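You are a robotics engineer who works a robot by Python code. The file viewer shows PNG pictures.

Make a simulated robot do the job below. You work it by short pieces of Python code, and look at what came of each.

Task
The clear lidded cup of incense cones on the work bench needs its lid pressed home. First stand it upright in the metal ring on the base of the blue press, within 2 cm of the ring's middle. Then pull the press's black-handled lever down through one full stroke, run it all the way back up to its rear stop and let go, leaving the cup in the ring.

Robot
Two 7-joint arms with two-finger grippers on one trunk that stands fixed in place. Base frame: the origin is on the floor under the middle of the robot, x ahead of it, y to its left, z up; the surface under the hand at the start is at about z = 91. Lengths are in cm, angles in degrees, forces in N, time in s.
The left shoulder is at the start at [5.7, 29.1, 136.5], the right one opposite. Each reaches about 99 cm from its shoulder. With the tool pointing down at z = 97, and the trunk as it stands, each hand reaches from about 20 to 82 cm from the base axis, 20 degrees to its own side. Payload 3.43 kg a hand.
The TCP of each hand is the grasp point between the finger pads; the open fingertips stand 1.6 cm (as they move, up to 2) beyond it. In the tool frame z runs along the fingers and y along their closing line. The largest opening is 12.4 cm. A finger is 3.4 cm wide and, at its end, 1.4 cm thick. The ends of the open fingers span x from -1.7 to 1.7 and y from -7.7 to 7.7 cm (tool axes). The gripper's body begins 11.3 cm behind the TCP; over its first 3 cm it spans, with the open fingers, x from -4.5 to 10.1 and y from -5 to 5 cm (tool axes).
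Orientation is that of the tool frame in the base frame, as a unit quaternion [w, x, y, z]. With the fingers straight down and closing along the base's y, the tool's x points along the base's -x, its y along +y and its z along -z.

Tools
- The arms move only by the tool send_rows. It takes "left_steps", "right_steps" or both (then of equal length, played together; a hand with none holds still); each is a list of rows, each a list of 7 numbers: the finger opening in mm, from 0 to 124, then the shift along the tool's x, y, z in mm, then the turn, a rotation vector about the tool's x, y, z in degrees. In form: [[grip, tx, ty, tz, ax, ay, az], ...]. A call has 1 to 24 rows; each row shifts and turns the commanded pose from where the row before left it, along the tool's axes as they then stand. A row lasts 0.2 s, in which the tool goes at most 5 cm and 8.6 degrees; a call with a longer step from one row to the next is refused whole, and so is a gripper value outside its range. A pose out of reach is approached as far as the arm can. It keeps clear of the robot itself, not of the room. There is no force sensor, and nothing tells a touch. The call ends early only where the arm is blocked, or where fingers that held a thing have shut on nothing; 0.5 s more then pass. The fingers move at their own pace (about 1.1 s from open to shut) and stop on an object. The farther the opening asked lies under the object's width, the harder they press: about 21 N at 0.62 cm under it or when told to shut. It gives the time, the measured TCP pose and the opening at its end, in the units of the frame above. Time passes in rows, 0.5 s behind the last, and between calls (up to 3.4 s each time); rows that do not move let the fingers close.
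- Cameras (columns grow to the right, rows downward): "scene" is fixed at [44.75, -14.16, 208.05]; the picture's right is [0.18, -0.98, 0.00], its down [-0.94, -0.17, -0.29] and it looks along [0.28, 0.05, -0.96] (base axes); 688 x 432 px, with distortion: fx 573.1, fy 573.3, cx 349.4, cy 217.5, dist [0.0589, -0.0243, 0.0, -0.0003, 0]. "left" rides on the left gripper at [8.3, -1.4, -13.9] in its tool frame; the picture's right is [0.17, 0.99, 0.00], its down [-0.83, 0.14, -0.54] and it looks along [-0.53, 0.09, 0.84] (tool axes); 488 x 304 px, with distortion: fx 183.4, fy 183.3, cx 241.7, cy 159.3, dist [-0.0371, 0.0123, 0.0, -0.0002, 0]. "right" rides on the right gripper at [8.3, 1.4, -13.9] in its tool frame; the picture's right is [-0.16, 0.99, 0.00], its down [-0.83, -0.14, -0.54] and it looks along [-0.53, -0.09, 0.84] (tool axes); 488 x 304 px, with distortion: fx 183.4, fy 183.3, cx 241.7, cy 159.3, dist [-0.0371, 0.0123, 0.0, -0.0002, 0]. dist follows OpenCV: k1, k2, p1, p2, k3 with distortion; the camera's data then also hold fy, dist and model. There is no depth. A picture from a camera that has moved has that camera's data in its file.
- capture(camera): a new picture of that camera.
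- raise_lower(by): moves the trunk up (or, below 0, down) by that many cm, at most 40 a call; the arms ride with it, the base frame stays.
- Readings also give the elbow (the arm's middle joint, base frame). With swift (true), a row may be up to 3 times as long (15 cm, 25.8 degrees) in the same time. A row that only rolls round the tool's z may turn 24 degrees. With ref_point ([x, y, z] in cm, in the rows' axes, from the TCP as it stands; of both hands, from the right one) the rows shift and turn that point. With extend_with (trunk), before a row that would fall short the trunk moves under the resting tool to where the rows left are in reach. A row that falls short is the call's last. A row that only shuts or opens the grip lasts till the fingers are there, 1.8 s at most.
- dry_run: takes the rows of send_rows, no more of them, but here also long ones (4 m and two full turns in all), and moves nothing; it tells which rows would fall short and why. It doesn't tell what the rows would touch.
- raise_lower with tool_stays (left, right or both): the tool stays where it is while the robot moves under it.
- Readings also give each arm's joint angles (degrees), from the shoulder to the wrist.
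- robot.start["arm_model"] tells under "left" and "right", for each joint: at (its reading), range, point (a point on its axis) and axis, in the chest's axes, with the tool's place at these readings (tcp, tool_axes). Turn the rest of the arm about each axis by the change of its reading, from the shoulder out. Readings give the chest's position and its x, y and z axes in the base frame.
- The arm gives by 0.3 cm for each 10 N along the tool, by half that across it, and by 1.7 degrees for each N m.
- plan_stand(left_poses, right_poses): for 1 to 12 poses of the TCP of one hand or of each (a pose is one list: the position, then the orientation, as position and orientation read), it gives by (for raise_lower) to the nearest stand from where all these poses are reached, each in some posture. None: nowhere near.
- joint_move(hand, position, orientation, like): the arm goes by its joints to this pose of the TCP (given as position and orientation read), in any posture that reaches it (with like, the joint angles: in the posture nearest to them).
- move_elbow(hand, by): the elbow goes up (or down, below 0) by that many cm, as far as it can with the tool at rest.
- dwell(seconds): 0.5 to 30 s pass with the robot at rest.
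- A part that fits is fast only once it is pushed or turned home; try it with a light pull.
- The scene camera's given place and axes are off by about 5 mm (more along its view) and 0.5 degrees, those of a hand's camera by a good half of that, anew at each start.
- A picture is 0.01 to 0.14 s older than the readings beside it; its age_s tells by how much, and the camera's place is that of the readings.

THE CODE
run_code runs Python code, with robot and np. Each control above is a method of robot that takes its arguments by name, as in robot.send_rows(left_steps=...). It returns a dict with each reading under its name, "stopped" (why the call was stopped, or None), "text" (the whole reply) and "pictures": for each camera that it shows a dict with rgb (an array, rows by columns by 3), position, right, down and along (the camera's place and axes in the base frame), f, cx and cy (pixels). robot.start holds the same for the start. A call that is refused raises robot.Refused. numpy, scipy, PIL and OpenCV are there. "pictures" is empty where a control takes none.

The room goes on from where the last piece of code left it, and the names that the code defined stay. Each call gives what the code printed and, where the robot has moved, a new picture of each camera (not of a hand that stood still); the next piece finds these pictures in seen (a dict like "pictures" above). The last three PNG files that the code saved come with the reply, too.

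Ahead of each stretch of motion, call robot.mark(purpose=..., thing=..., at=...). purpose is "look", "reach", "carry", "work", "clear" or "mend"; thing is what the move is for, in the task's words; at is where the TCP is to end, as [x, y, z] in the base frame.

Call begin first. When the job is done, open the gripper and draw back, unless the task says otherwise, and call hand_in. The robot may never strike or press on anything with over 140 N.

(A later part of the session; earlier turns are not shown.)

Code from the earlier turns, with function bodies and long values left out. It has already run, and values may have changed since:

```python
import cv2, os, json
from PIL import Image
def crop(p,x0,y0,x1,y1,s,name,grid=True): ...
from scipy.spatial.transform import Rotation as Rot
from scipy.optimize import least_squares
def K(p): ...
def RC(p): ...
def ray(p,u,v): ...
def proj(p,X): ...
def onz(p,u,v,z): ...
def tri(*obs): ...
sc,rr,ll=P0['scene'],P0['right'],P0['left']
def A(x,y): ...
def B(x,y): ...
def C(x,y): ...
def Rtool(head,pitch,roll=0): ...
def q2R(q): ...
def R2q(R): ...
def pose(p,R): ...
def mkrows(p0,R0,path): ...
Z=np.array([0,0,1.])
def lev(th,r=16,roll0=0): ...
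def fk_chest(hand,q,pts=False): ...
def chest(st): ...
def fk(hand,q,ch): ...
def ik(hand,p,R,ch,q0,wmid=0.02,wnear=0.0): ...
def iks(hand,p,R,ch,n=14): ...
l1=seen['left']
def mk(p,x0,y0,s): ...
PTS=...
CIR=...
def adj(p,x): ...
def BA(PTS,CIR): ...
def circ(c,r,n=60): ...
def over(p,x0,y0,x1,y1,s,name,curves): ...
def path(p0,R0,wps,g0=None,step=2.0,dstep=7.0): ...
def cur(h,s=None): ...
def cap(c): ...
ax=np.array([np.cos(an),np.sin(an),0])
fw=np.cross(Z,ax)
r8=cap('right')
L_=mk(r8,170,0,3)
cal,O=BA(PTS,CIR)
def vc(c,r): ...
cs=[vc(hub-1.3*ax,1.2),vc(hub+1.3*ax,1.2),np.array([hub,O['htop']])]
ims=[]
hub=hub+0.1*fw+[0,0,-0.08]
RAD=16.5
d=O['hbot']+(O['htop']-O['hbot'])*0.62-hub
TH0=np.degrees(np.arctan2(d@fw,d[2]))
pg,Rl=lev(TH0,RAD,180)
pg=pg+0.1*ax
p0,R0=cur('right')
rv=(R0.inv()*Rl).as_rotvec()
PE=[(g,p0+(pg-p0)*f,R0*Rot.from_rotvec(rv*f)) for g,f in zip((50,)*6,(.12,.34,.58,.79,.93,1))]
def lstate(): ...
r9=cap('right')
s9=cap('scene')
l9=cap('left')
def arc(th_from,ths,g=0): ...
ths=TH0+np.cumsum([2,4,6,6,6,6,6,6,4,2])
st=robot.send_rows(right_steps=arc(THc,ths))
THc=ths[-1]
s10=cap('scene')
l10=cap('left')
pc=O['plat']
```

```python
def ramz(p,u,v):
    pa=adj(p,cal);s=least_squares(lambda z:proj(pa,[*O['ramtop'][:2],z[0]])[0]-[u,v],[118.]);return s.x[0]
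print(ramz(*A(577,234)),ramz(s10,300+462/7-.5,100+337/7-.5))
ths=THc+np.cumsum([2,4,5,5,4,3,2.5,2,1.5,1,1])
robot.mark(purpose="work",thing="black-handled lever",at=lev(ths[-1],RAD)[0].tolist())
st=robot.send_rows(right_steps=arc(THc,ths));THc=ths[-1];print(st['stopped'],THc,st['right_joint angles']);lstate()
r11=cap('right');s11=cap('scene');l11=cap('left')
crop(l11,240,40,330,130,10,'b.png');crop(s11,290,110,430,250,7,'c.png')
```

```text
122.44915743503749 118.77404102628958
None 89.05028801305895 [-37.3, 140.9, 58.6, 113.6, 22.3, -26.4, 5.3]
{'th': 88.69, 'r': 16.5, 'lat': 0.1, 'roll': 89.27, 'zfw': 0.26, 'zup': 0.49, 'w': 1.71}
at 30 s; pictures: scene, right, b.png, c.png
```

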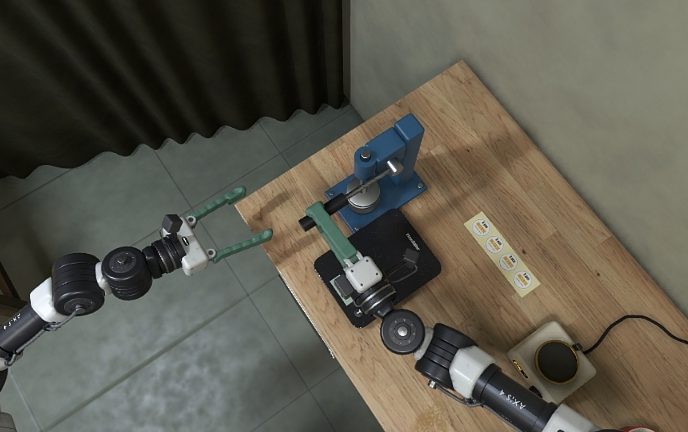

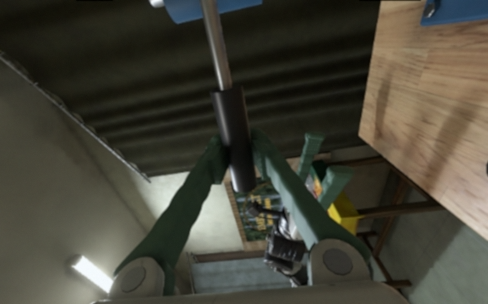

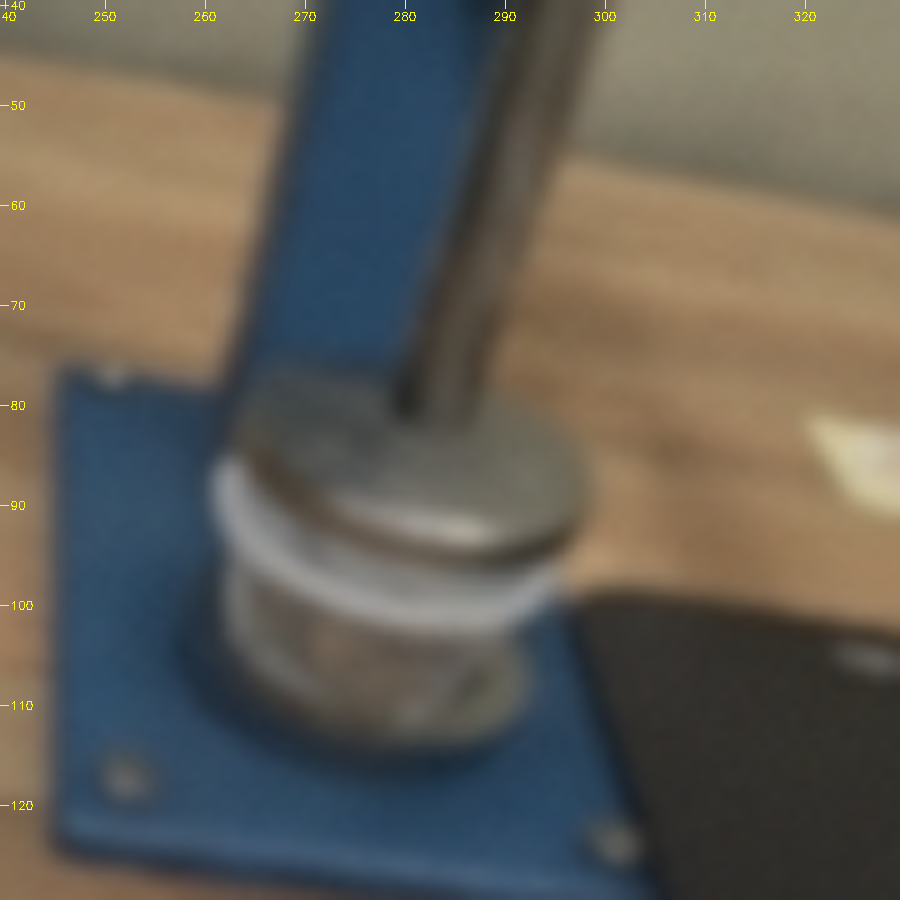

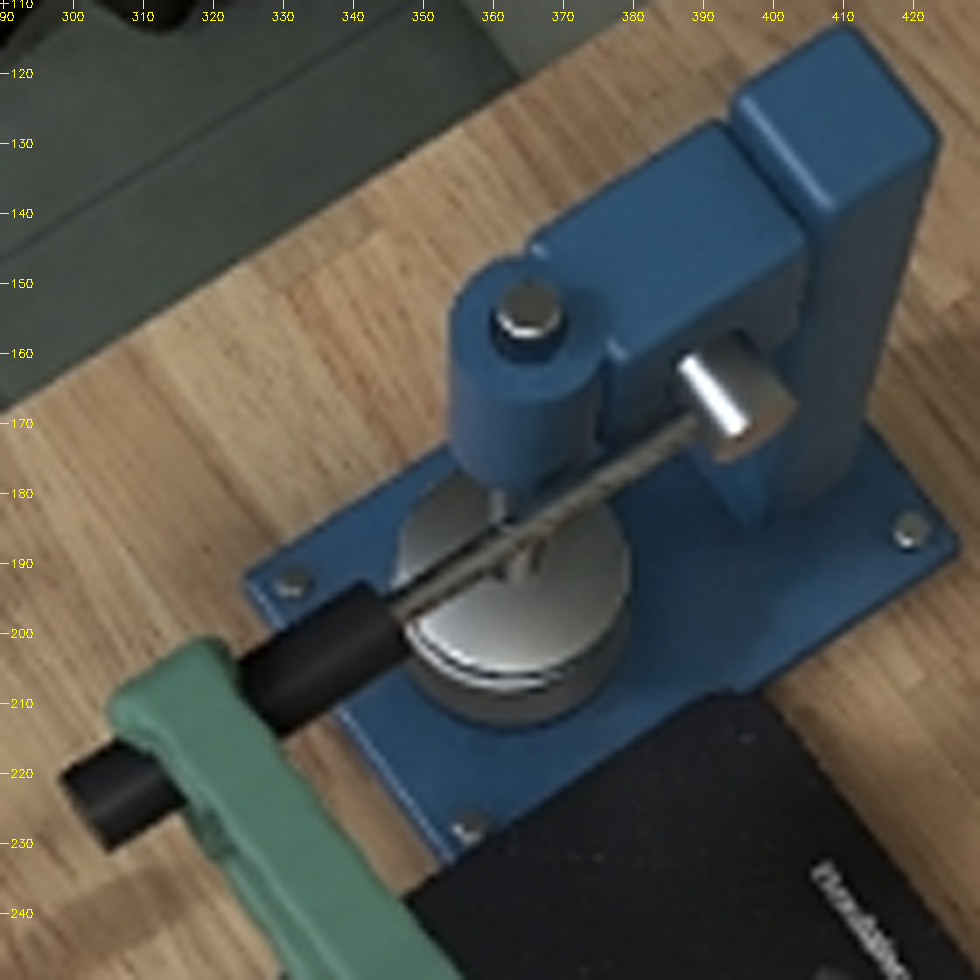

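```python
ths=THc+np.cumsum([1.5,2,2,2,1.5,1,1])
robot.mark(purpose="work",thing="black-handled lever",at=lev(ths[-1],RAD)[0].tolist())
st=robot.send_rows(right_steps=arc(THc,ths));THc=ths[-1];print(st['stopped'],THc,st['right_joint angles']);lstate()
r12=cap('right');s12=cap('scene');l12=cap('left')
def side(ps,box,s,name):
    ims=[]
    for p in ps: crop(p,*box,s,'/tmp/t.png');ims.append(np.array(Image.open('/tmp/t.png')))
    Image.fromarray(np.hstack(ims)).save(name)
side([l11,l12],(250,65,310,125),10,'b.png');side([s11,s12],(290,140,390,240),6,'c.png');side([r11,r12],(180,0,300,210),4,'a.png')
```

```text
None 100.05028801305895 [-39.7, 142.1, 55.5, 112.4, 27.5, -25.9, -7.9]
{'th': 98.9, 'r': 16.3, 'lat': 0.07, 'roll': 99.25, 'zfw': 0.12, 'zup': 0.55, 'w': 1.71}
at 32 s; pictures: scene, right, c.png, t.png, a.png
```

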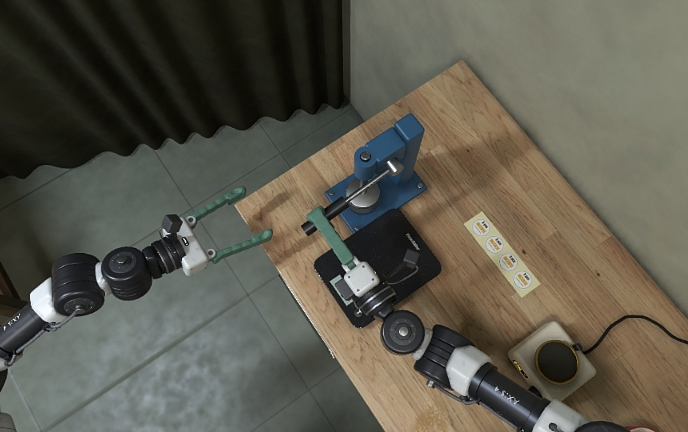

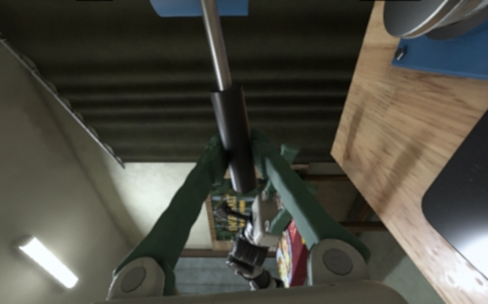

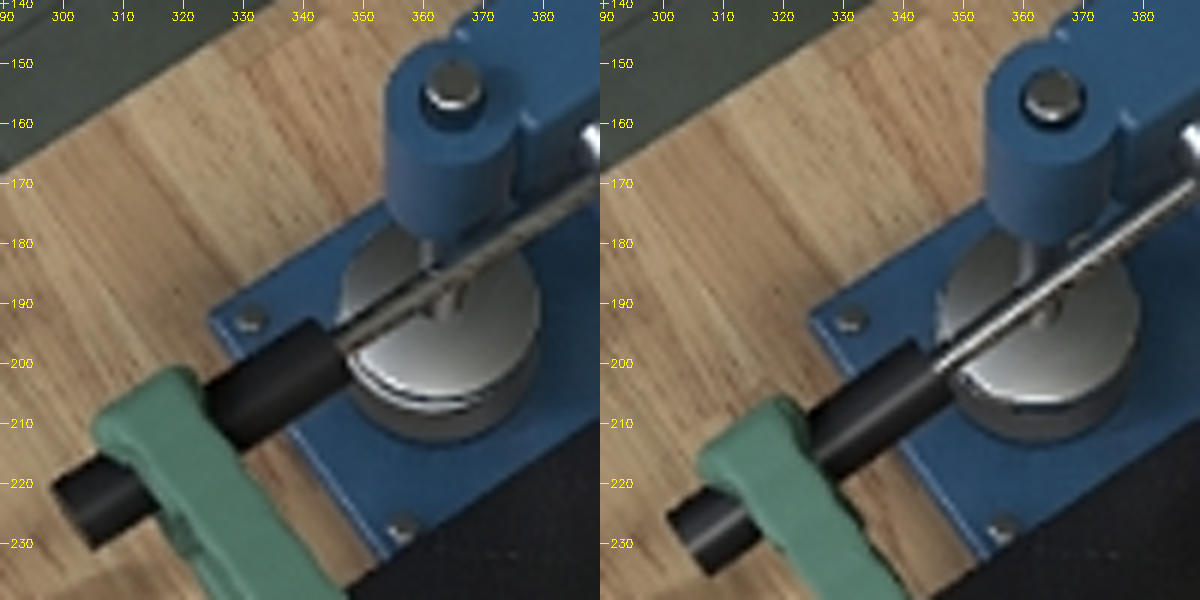

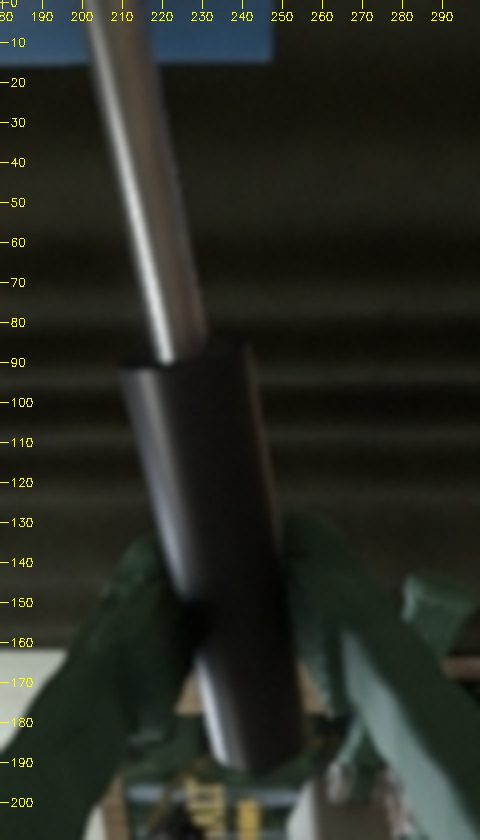

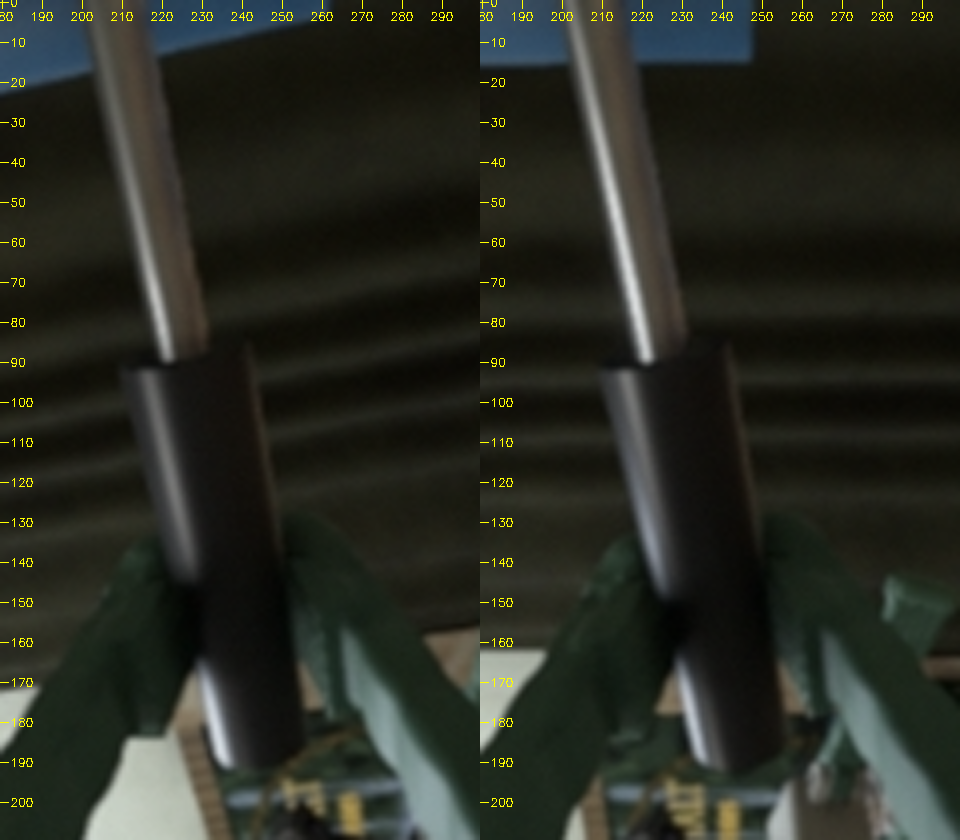

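```python
def side(ps,box,s,name):
    x0,y0,x1,y1=box
    Image.fromarray(np.hstack([cv2.resize(np.ascontiguousarray(p['rgb'][y0:y1,x0:x1]),None,fx=s,fy=s,interpolation=cv2.INTER_CUBIC) for p in ps])).save(name)
side([l11,l12],(250,65,310,125),10,'b.png');crop(r12,370,0,488,80,8,'a.png')
print(st['text'])
```

```text
time: 31.7
left_position: [73.28, 10.91, 100.24]
left_orientation: [0.238, 0.734, -0.316, 0.552]
left_gripper_width: 8.79
left_joint angles: [90.2, 43.8, -49.0, 109.0, -33.8, -17.1, -105.0]
left_elbow: [35.7, 53.93, 99.97]
right_position: [72.49, -3.75, 109.21]
right_orientation: [-0.633, 0.67, -0.214, 0.322]
right_gripper_width: 1.71
right_joint angles: [-39.7, 142.1, 55.5, 112.4, 27.5, -25.9, -7.9]
right_elbow: [41.48, -50.4, 121.72]
right joints allow a turn about the tool's z of: [190.0, -160.0]
trunk travel left (down, up): [-30.4, 28.7]
chest position: [8.53, 0.02, 116.34]
chest axes: [[0.8141, -0.0001, -0.5808], [0.0, 1.0, -0.0002], [0.5808, 0.0002, 0.8141]]
at 32 s; pictures: b.png, a.png
```

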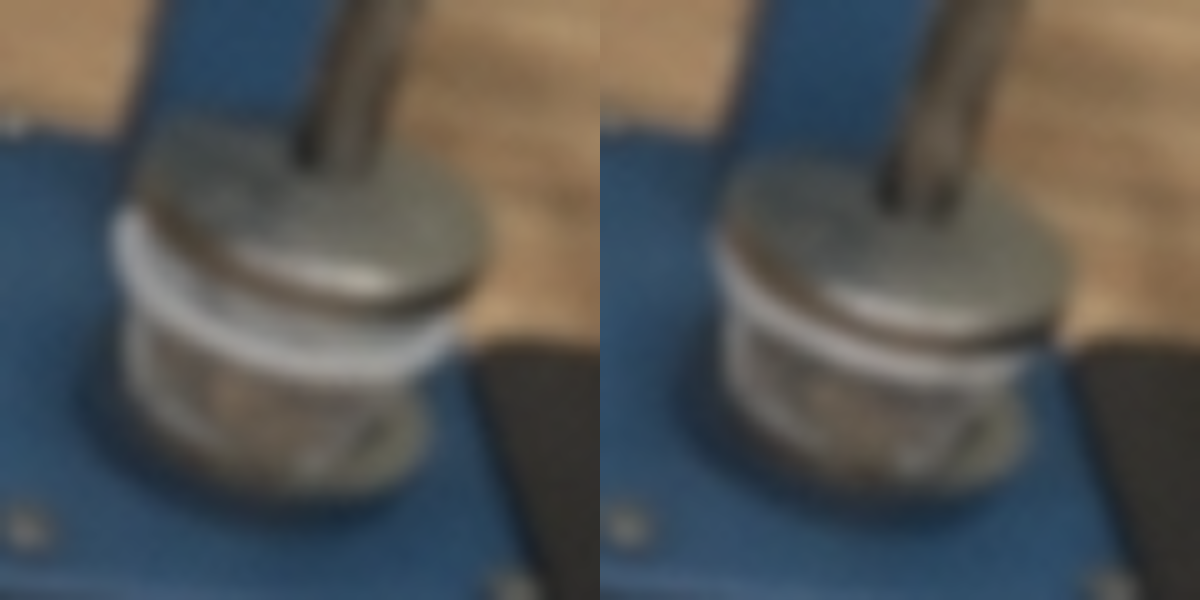

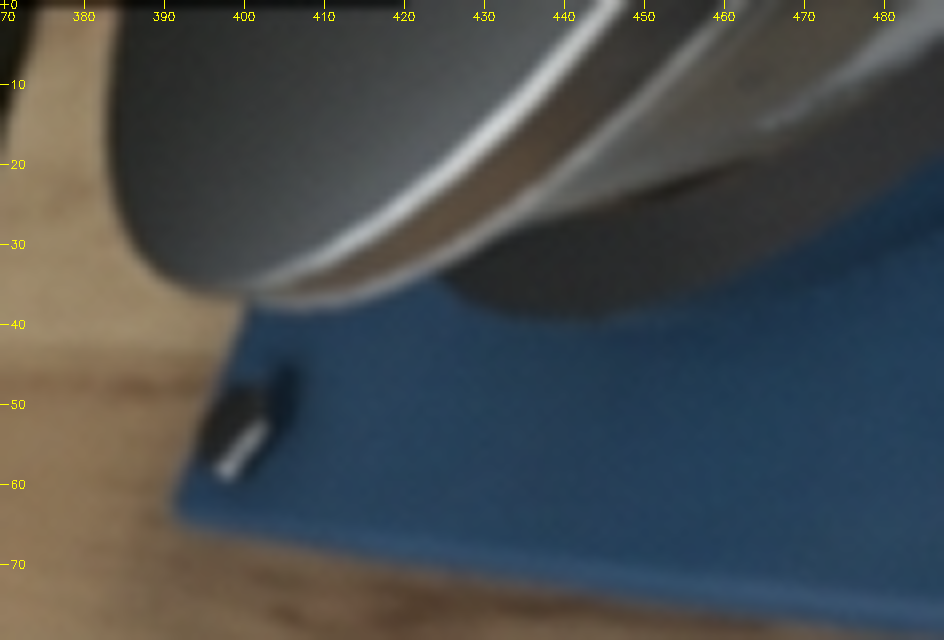

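```python
ths=THc+np.cumsum([0.6,0.6])
robot.mark(purpose="work",thing="black-handled lever",at=lev(ths[-1],RAD)[0].tolist())
st=robot.send_rows(right_steps=arc(THc,ths));THc=ths[-1];print(st['stopped'],THc,st['right_joint angles'],st['right_position'],st['chest position']);lstate()
r13=cap('right');s13=cap('scene');l13=cap('left')
side([l12,l13],(250,65,310,125),10,'b.png');side([r12,r13],(370,0,488,80),5,'a.png');side([s12,s13],(290,140,390,240),6,'c.png')
```

```text
None 101.25028801305895 [-39.9, 142.2, 55.3, 112.4, 28.1, -26.1, -9.1] [72.56, -3.54, 109.14] [8.52, 0.03, 116.34]
{'th': 99.09, 'r': 16.41, 'lat': 0.27, 'roll': 100.21, 'zfw': 0.15, 'zup': 0.77, 'w': 1.73}
at 32 s; pictures: scene, b.png, a.png, c.png
```

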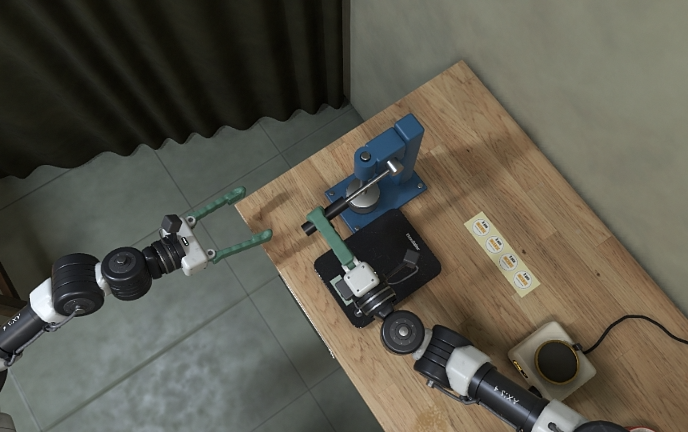

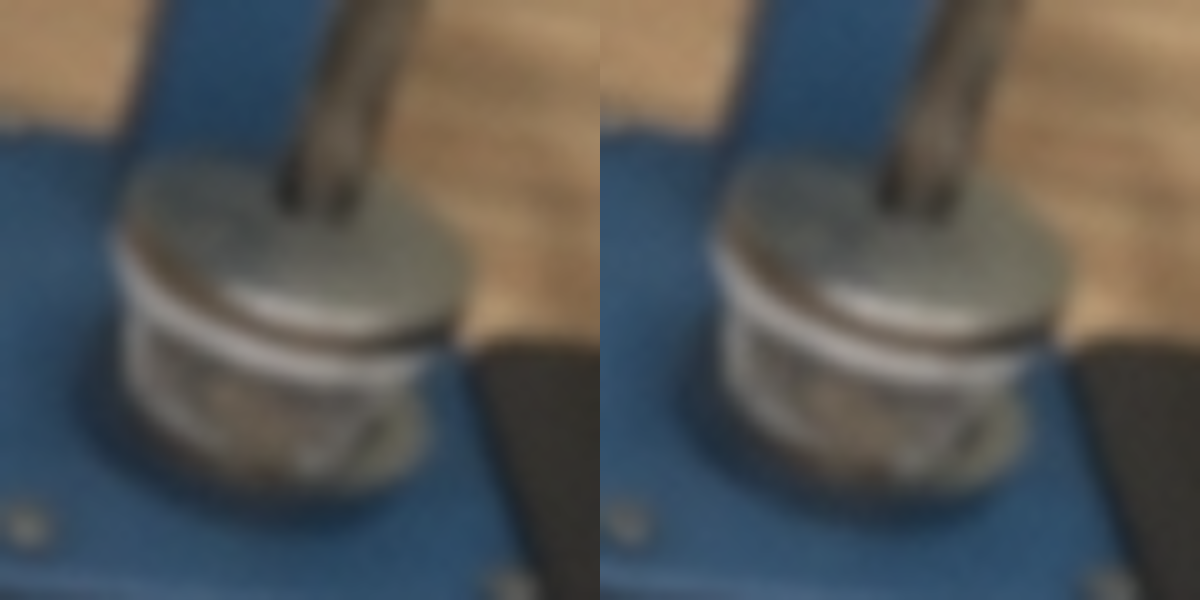

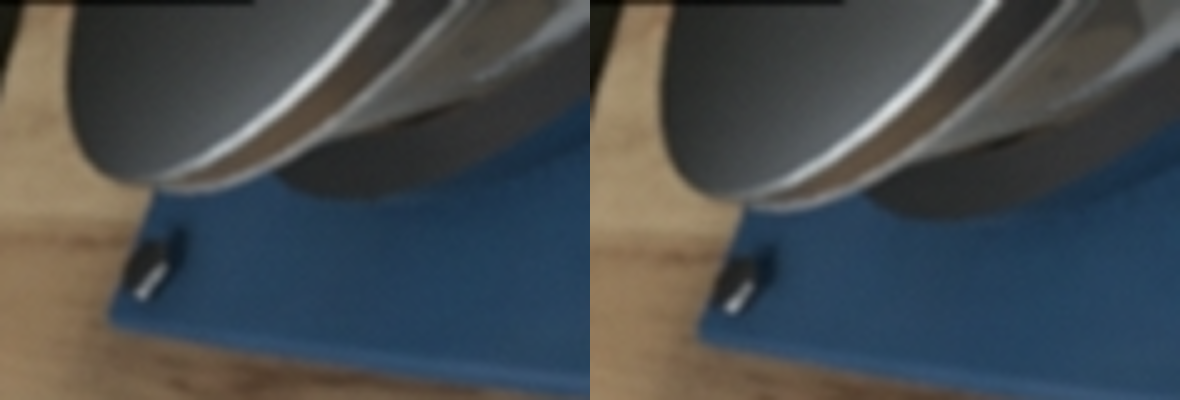

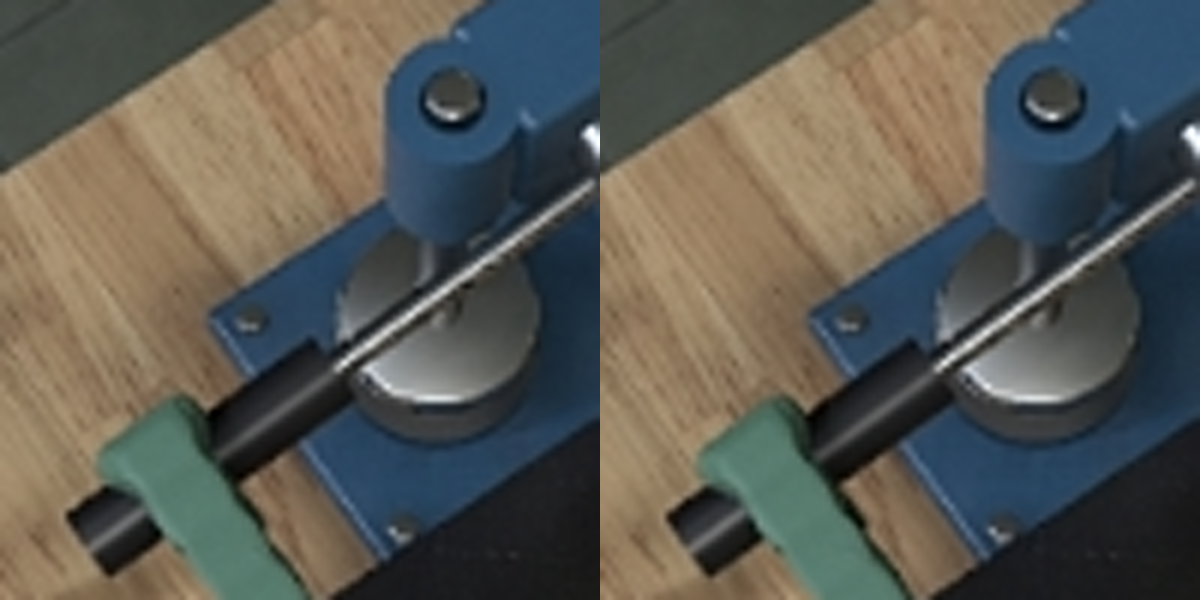

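```python
steps=np.array([2,4,6,7.5,8,8,8,8,8,8,7,6,4.5,3,2,1.5,1.0]);steps*= (THc-8.7)/steps.sum()
ths=THc-np.cumsum(steps)
robot.mark(purpose="work",thing="black-handled lever",at=lev(ths[-1],RAD)[0].tolist())
st=robot.send_rows(right_steps=arc(THc,ths));THc=ths[-1];print(st['stopped'],THc,st['right_joint angles'],st['right_position'],st['chest position']);lstate()
r14=cap('right');s14=cap('scene');l14=cap('left')
side([l9,l14],(250,30,320,125),8,'b.png');side([r9,r14],(180,0,300,210),4,'a.png');side([s9,s14],(335,105,435,225),6,'c.png')
```

```text
None 8.700000000000003 [-32.3, 135.5, 76.5, 91.8, -1.7, 0.4, 96.2] [81.95, -13.05, 127.86] [8.38, 0.02, 116.47]
{'th': 9.98, 'r': 16.38, 'lat': 0.14, 'roll': 9.66, 'zfw': 0.52, 'zup': 0.15, 'w': 1.74}
at 36 s; pictures: scene, right, b.png, a.png, c.png
```

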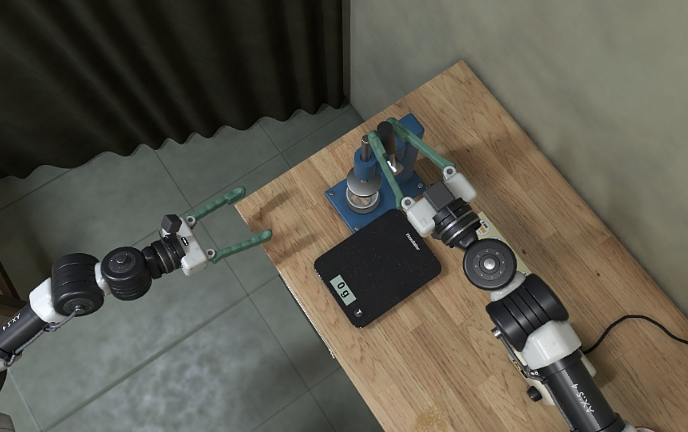

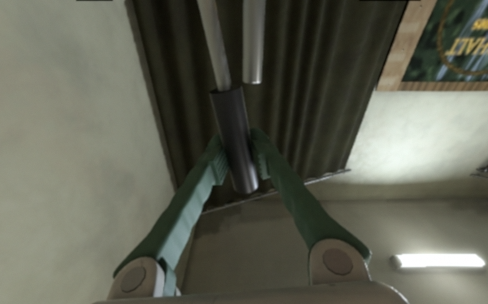

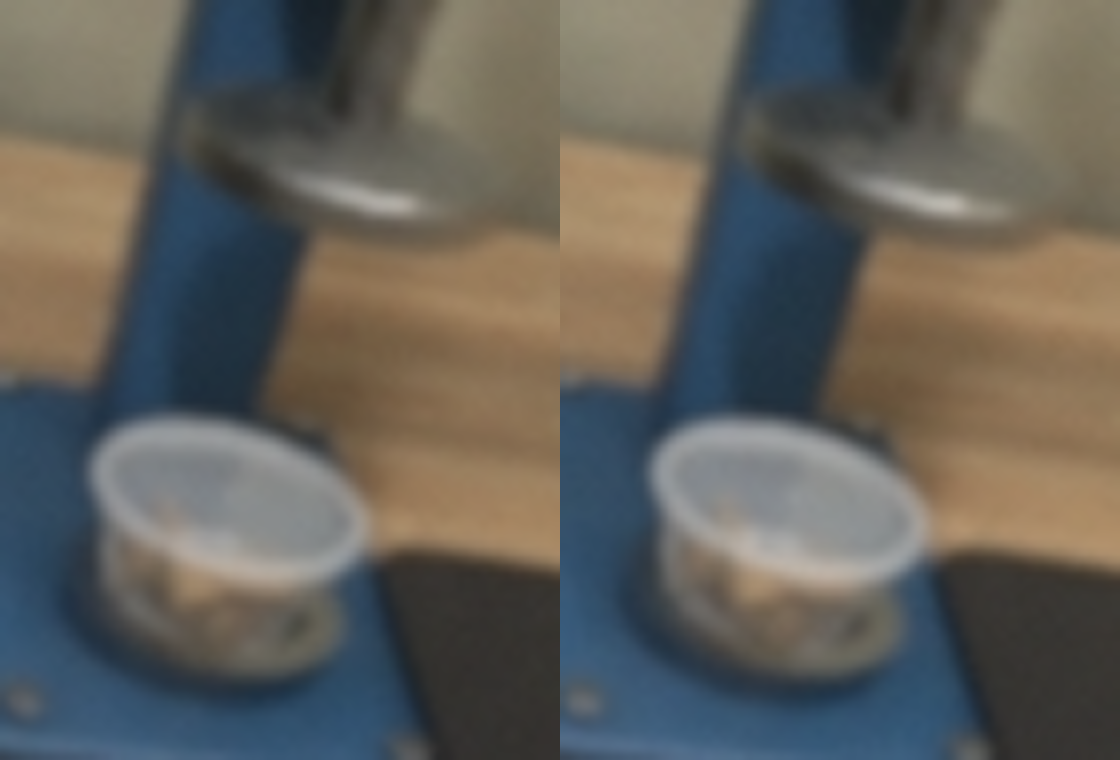

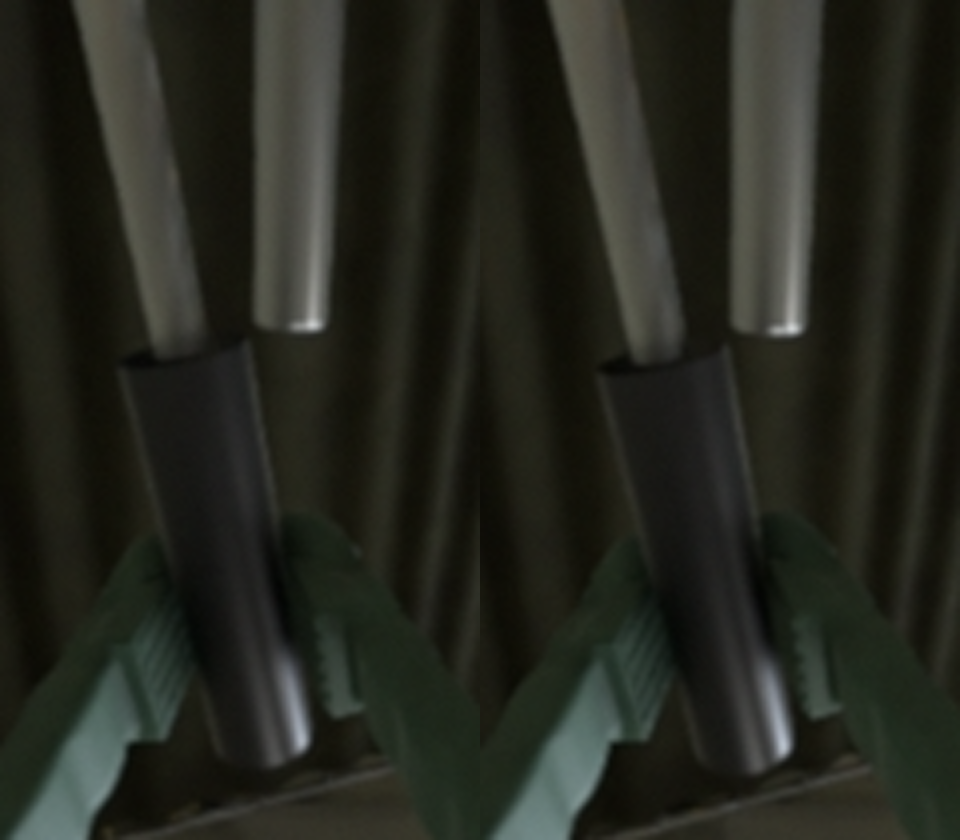

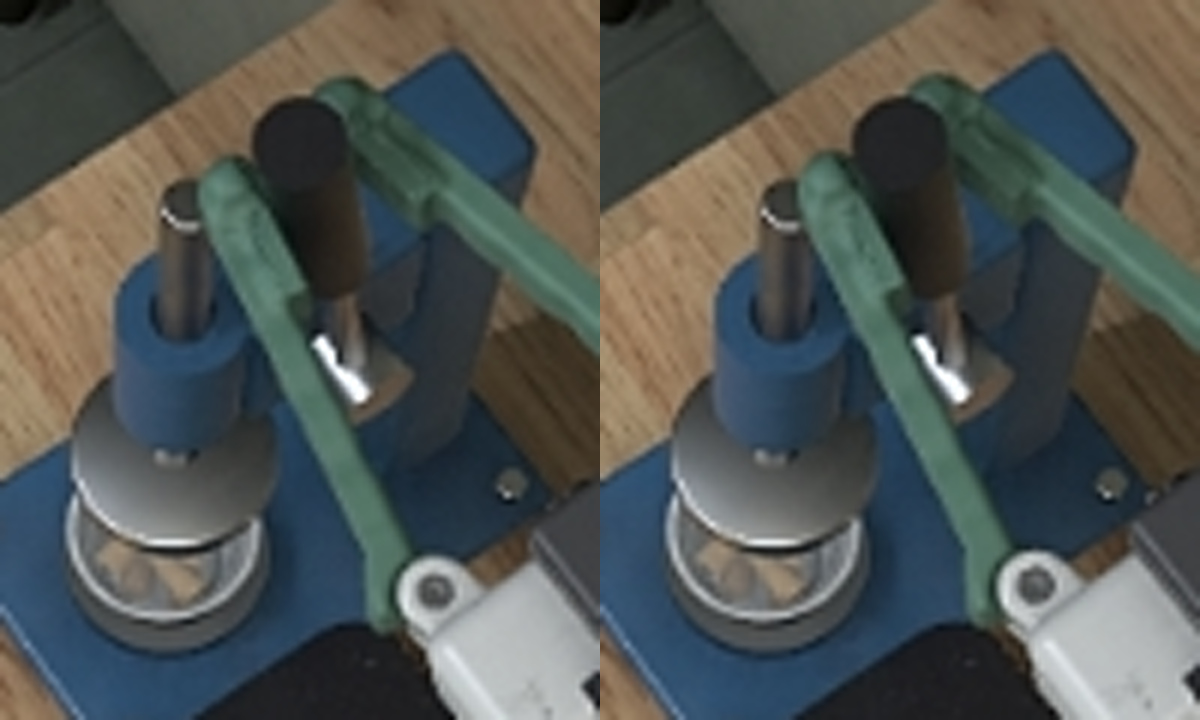

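```python
p0,R0=cur('right')
dz=[-8,-16,-24,-28,-24,-14,-6]
robot.mark(purpose="clear",thing="black-handled lever",at=(p0+R0.apply([0,0,sum(dz)/10])).tolist())
st=robot.send_rows(right_steps=[[60,0,0,0,0,0,0]]+[[80,0,0,d,0,0,0] for d in dz]);print(st['text'])
r15=cap('right');s15=cap('scene');l15=cap('left')
side([sc,s15],(320,105,435,240),5,'c.png')
over(s15,335,165,390,220,16,'a.png',[circ(O['ringo'],O['ringo'][3]),circ([*O['ringo'][:2],95.55],3.35)])
crop(l15,240,30,330,130,8,'b.png')
```

```text
time: 38.6
left_position: [73.45, 11.0, 100.27]
left_orientation: [0.239, 0.733, -0.317, 0.552]
left_gripper_width: 8.79
left_joint angles: [89.9, 43.8, -49.1, 108.8, -33.6, -17.0, -105.3]
left_elbow: [35.46, 53.66, 100.0]
right_position: [73.68, -22.0, 127.86]
right_orientation: [0.674, -0.32, 0.628, 0.222]
right_gripper_width: 7.97
right_joint angles: [-28.4, 117.7, 76.8, 107.4, -5.3, 2.1, 95.6]
right_elbow: [28.84, -61.73, 123.82]
right joints allow a turn about the tool's z of: [80.0, -280.0]
trunk travel left (down, up): [-30.4, 28.7]
chest position: [8.48, 0.08, 116.61]
chest axes: [[0.8148, -0.0001, -0.5797], [0.0001, 1.0, 0.0], [0.5797, 0.0, 0.8148]]
at 39 s; pictures: scene, right, c.png, a.png, b.png
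```

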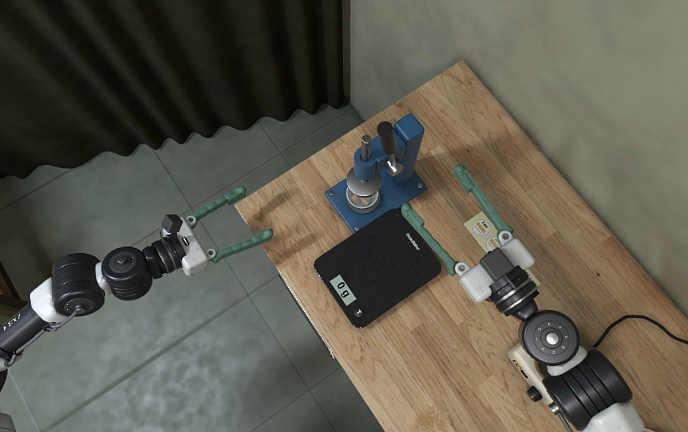

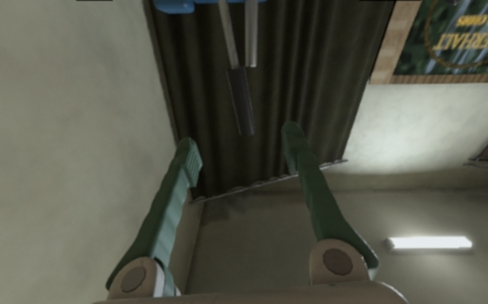

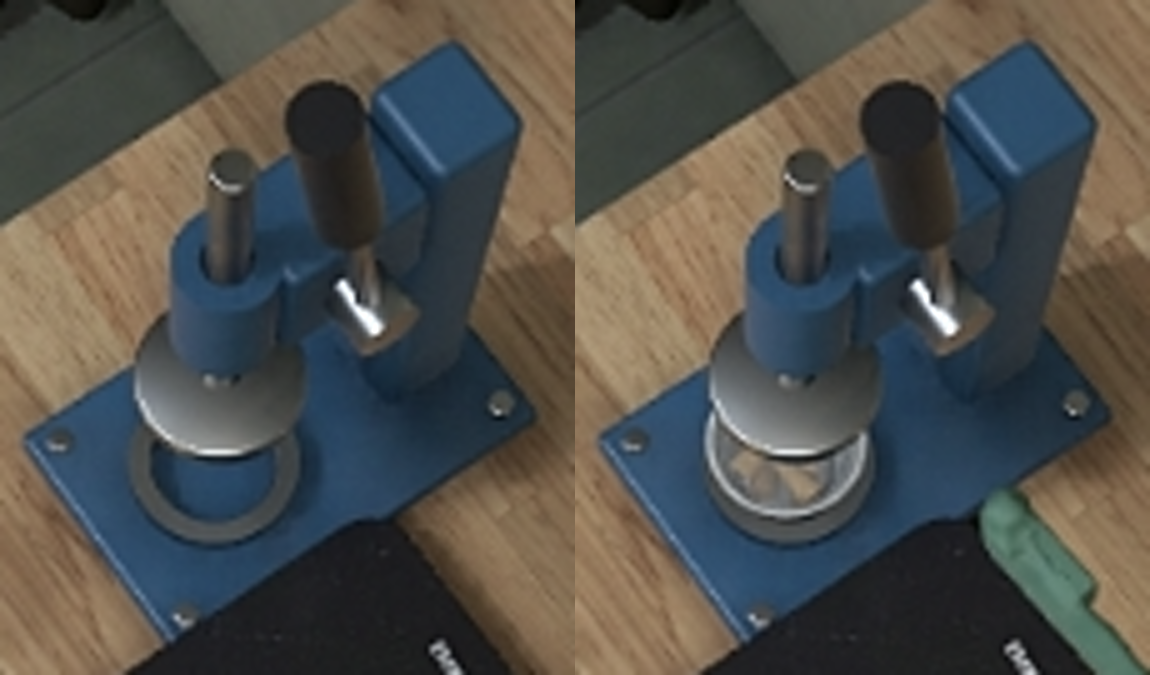

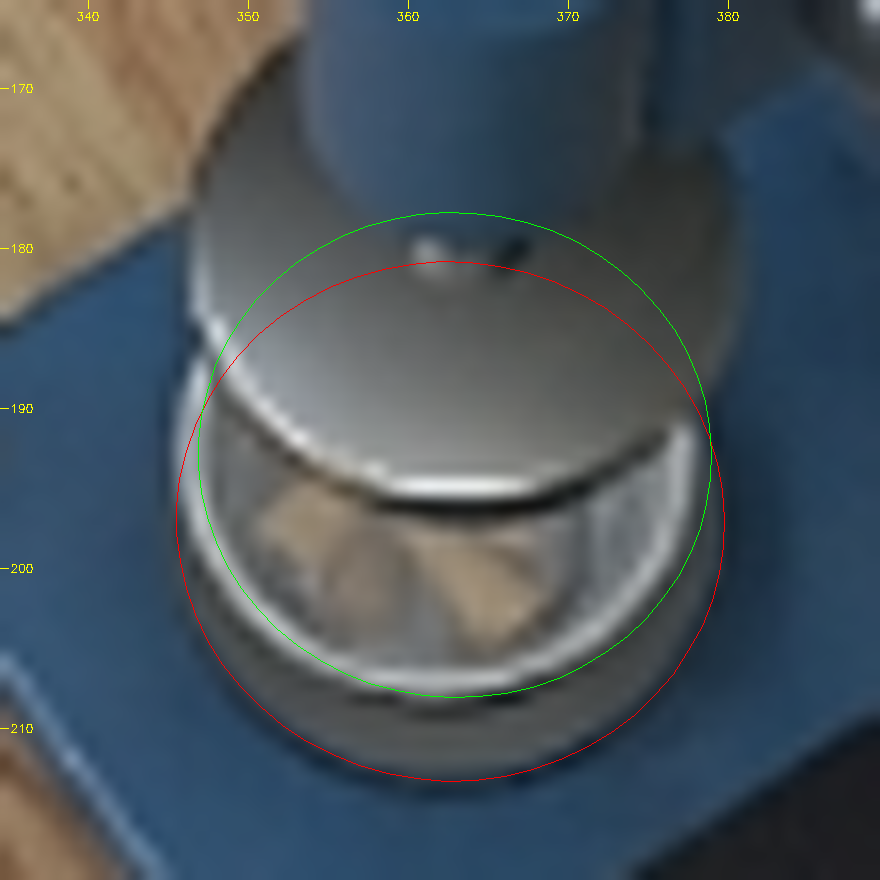

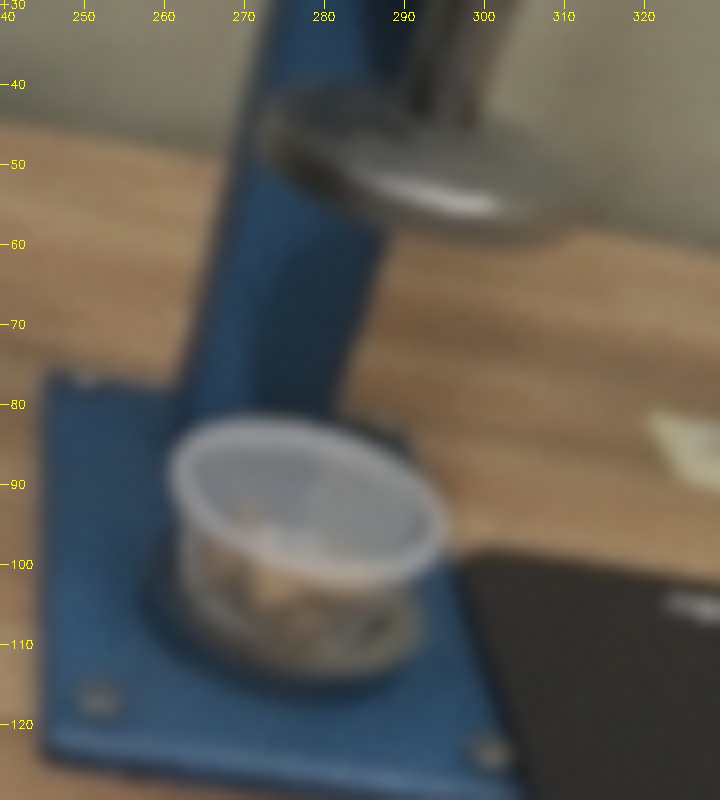

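Request:
hand_in()

```text
Handed in.
```

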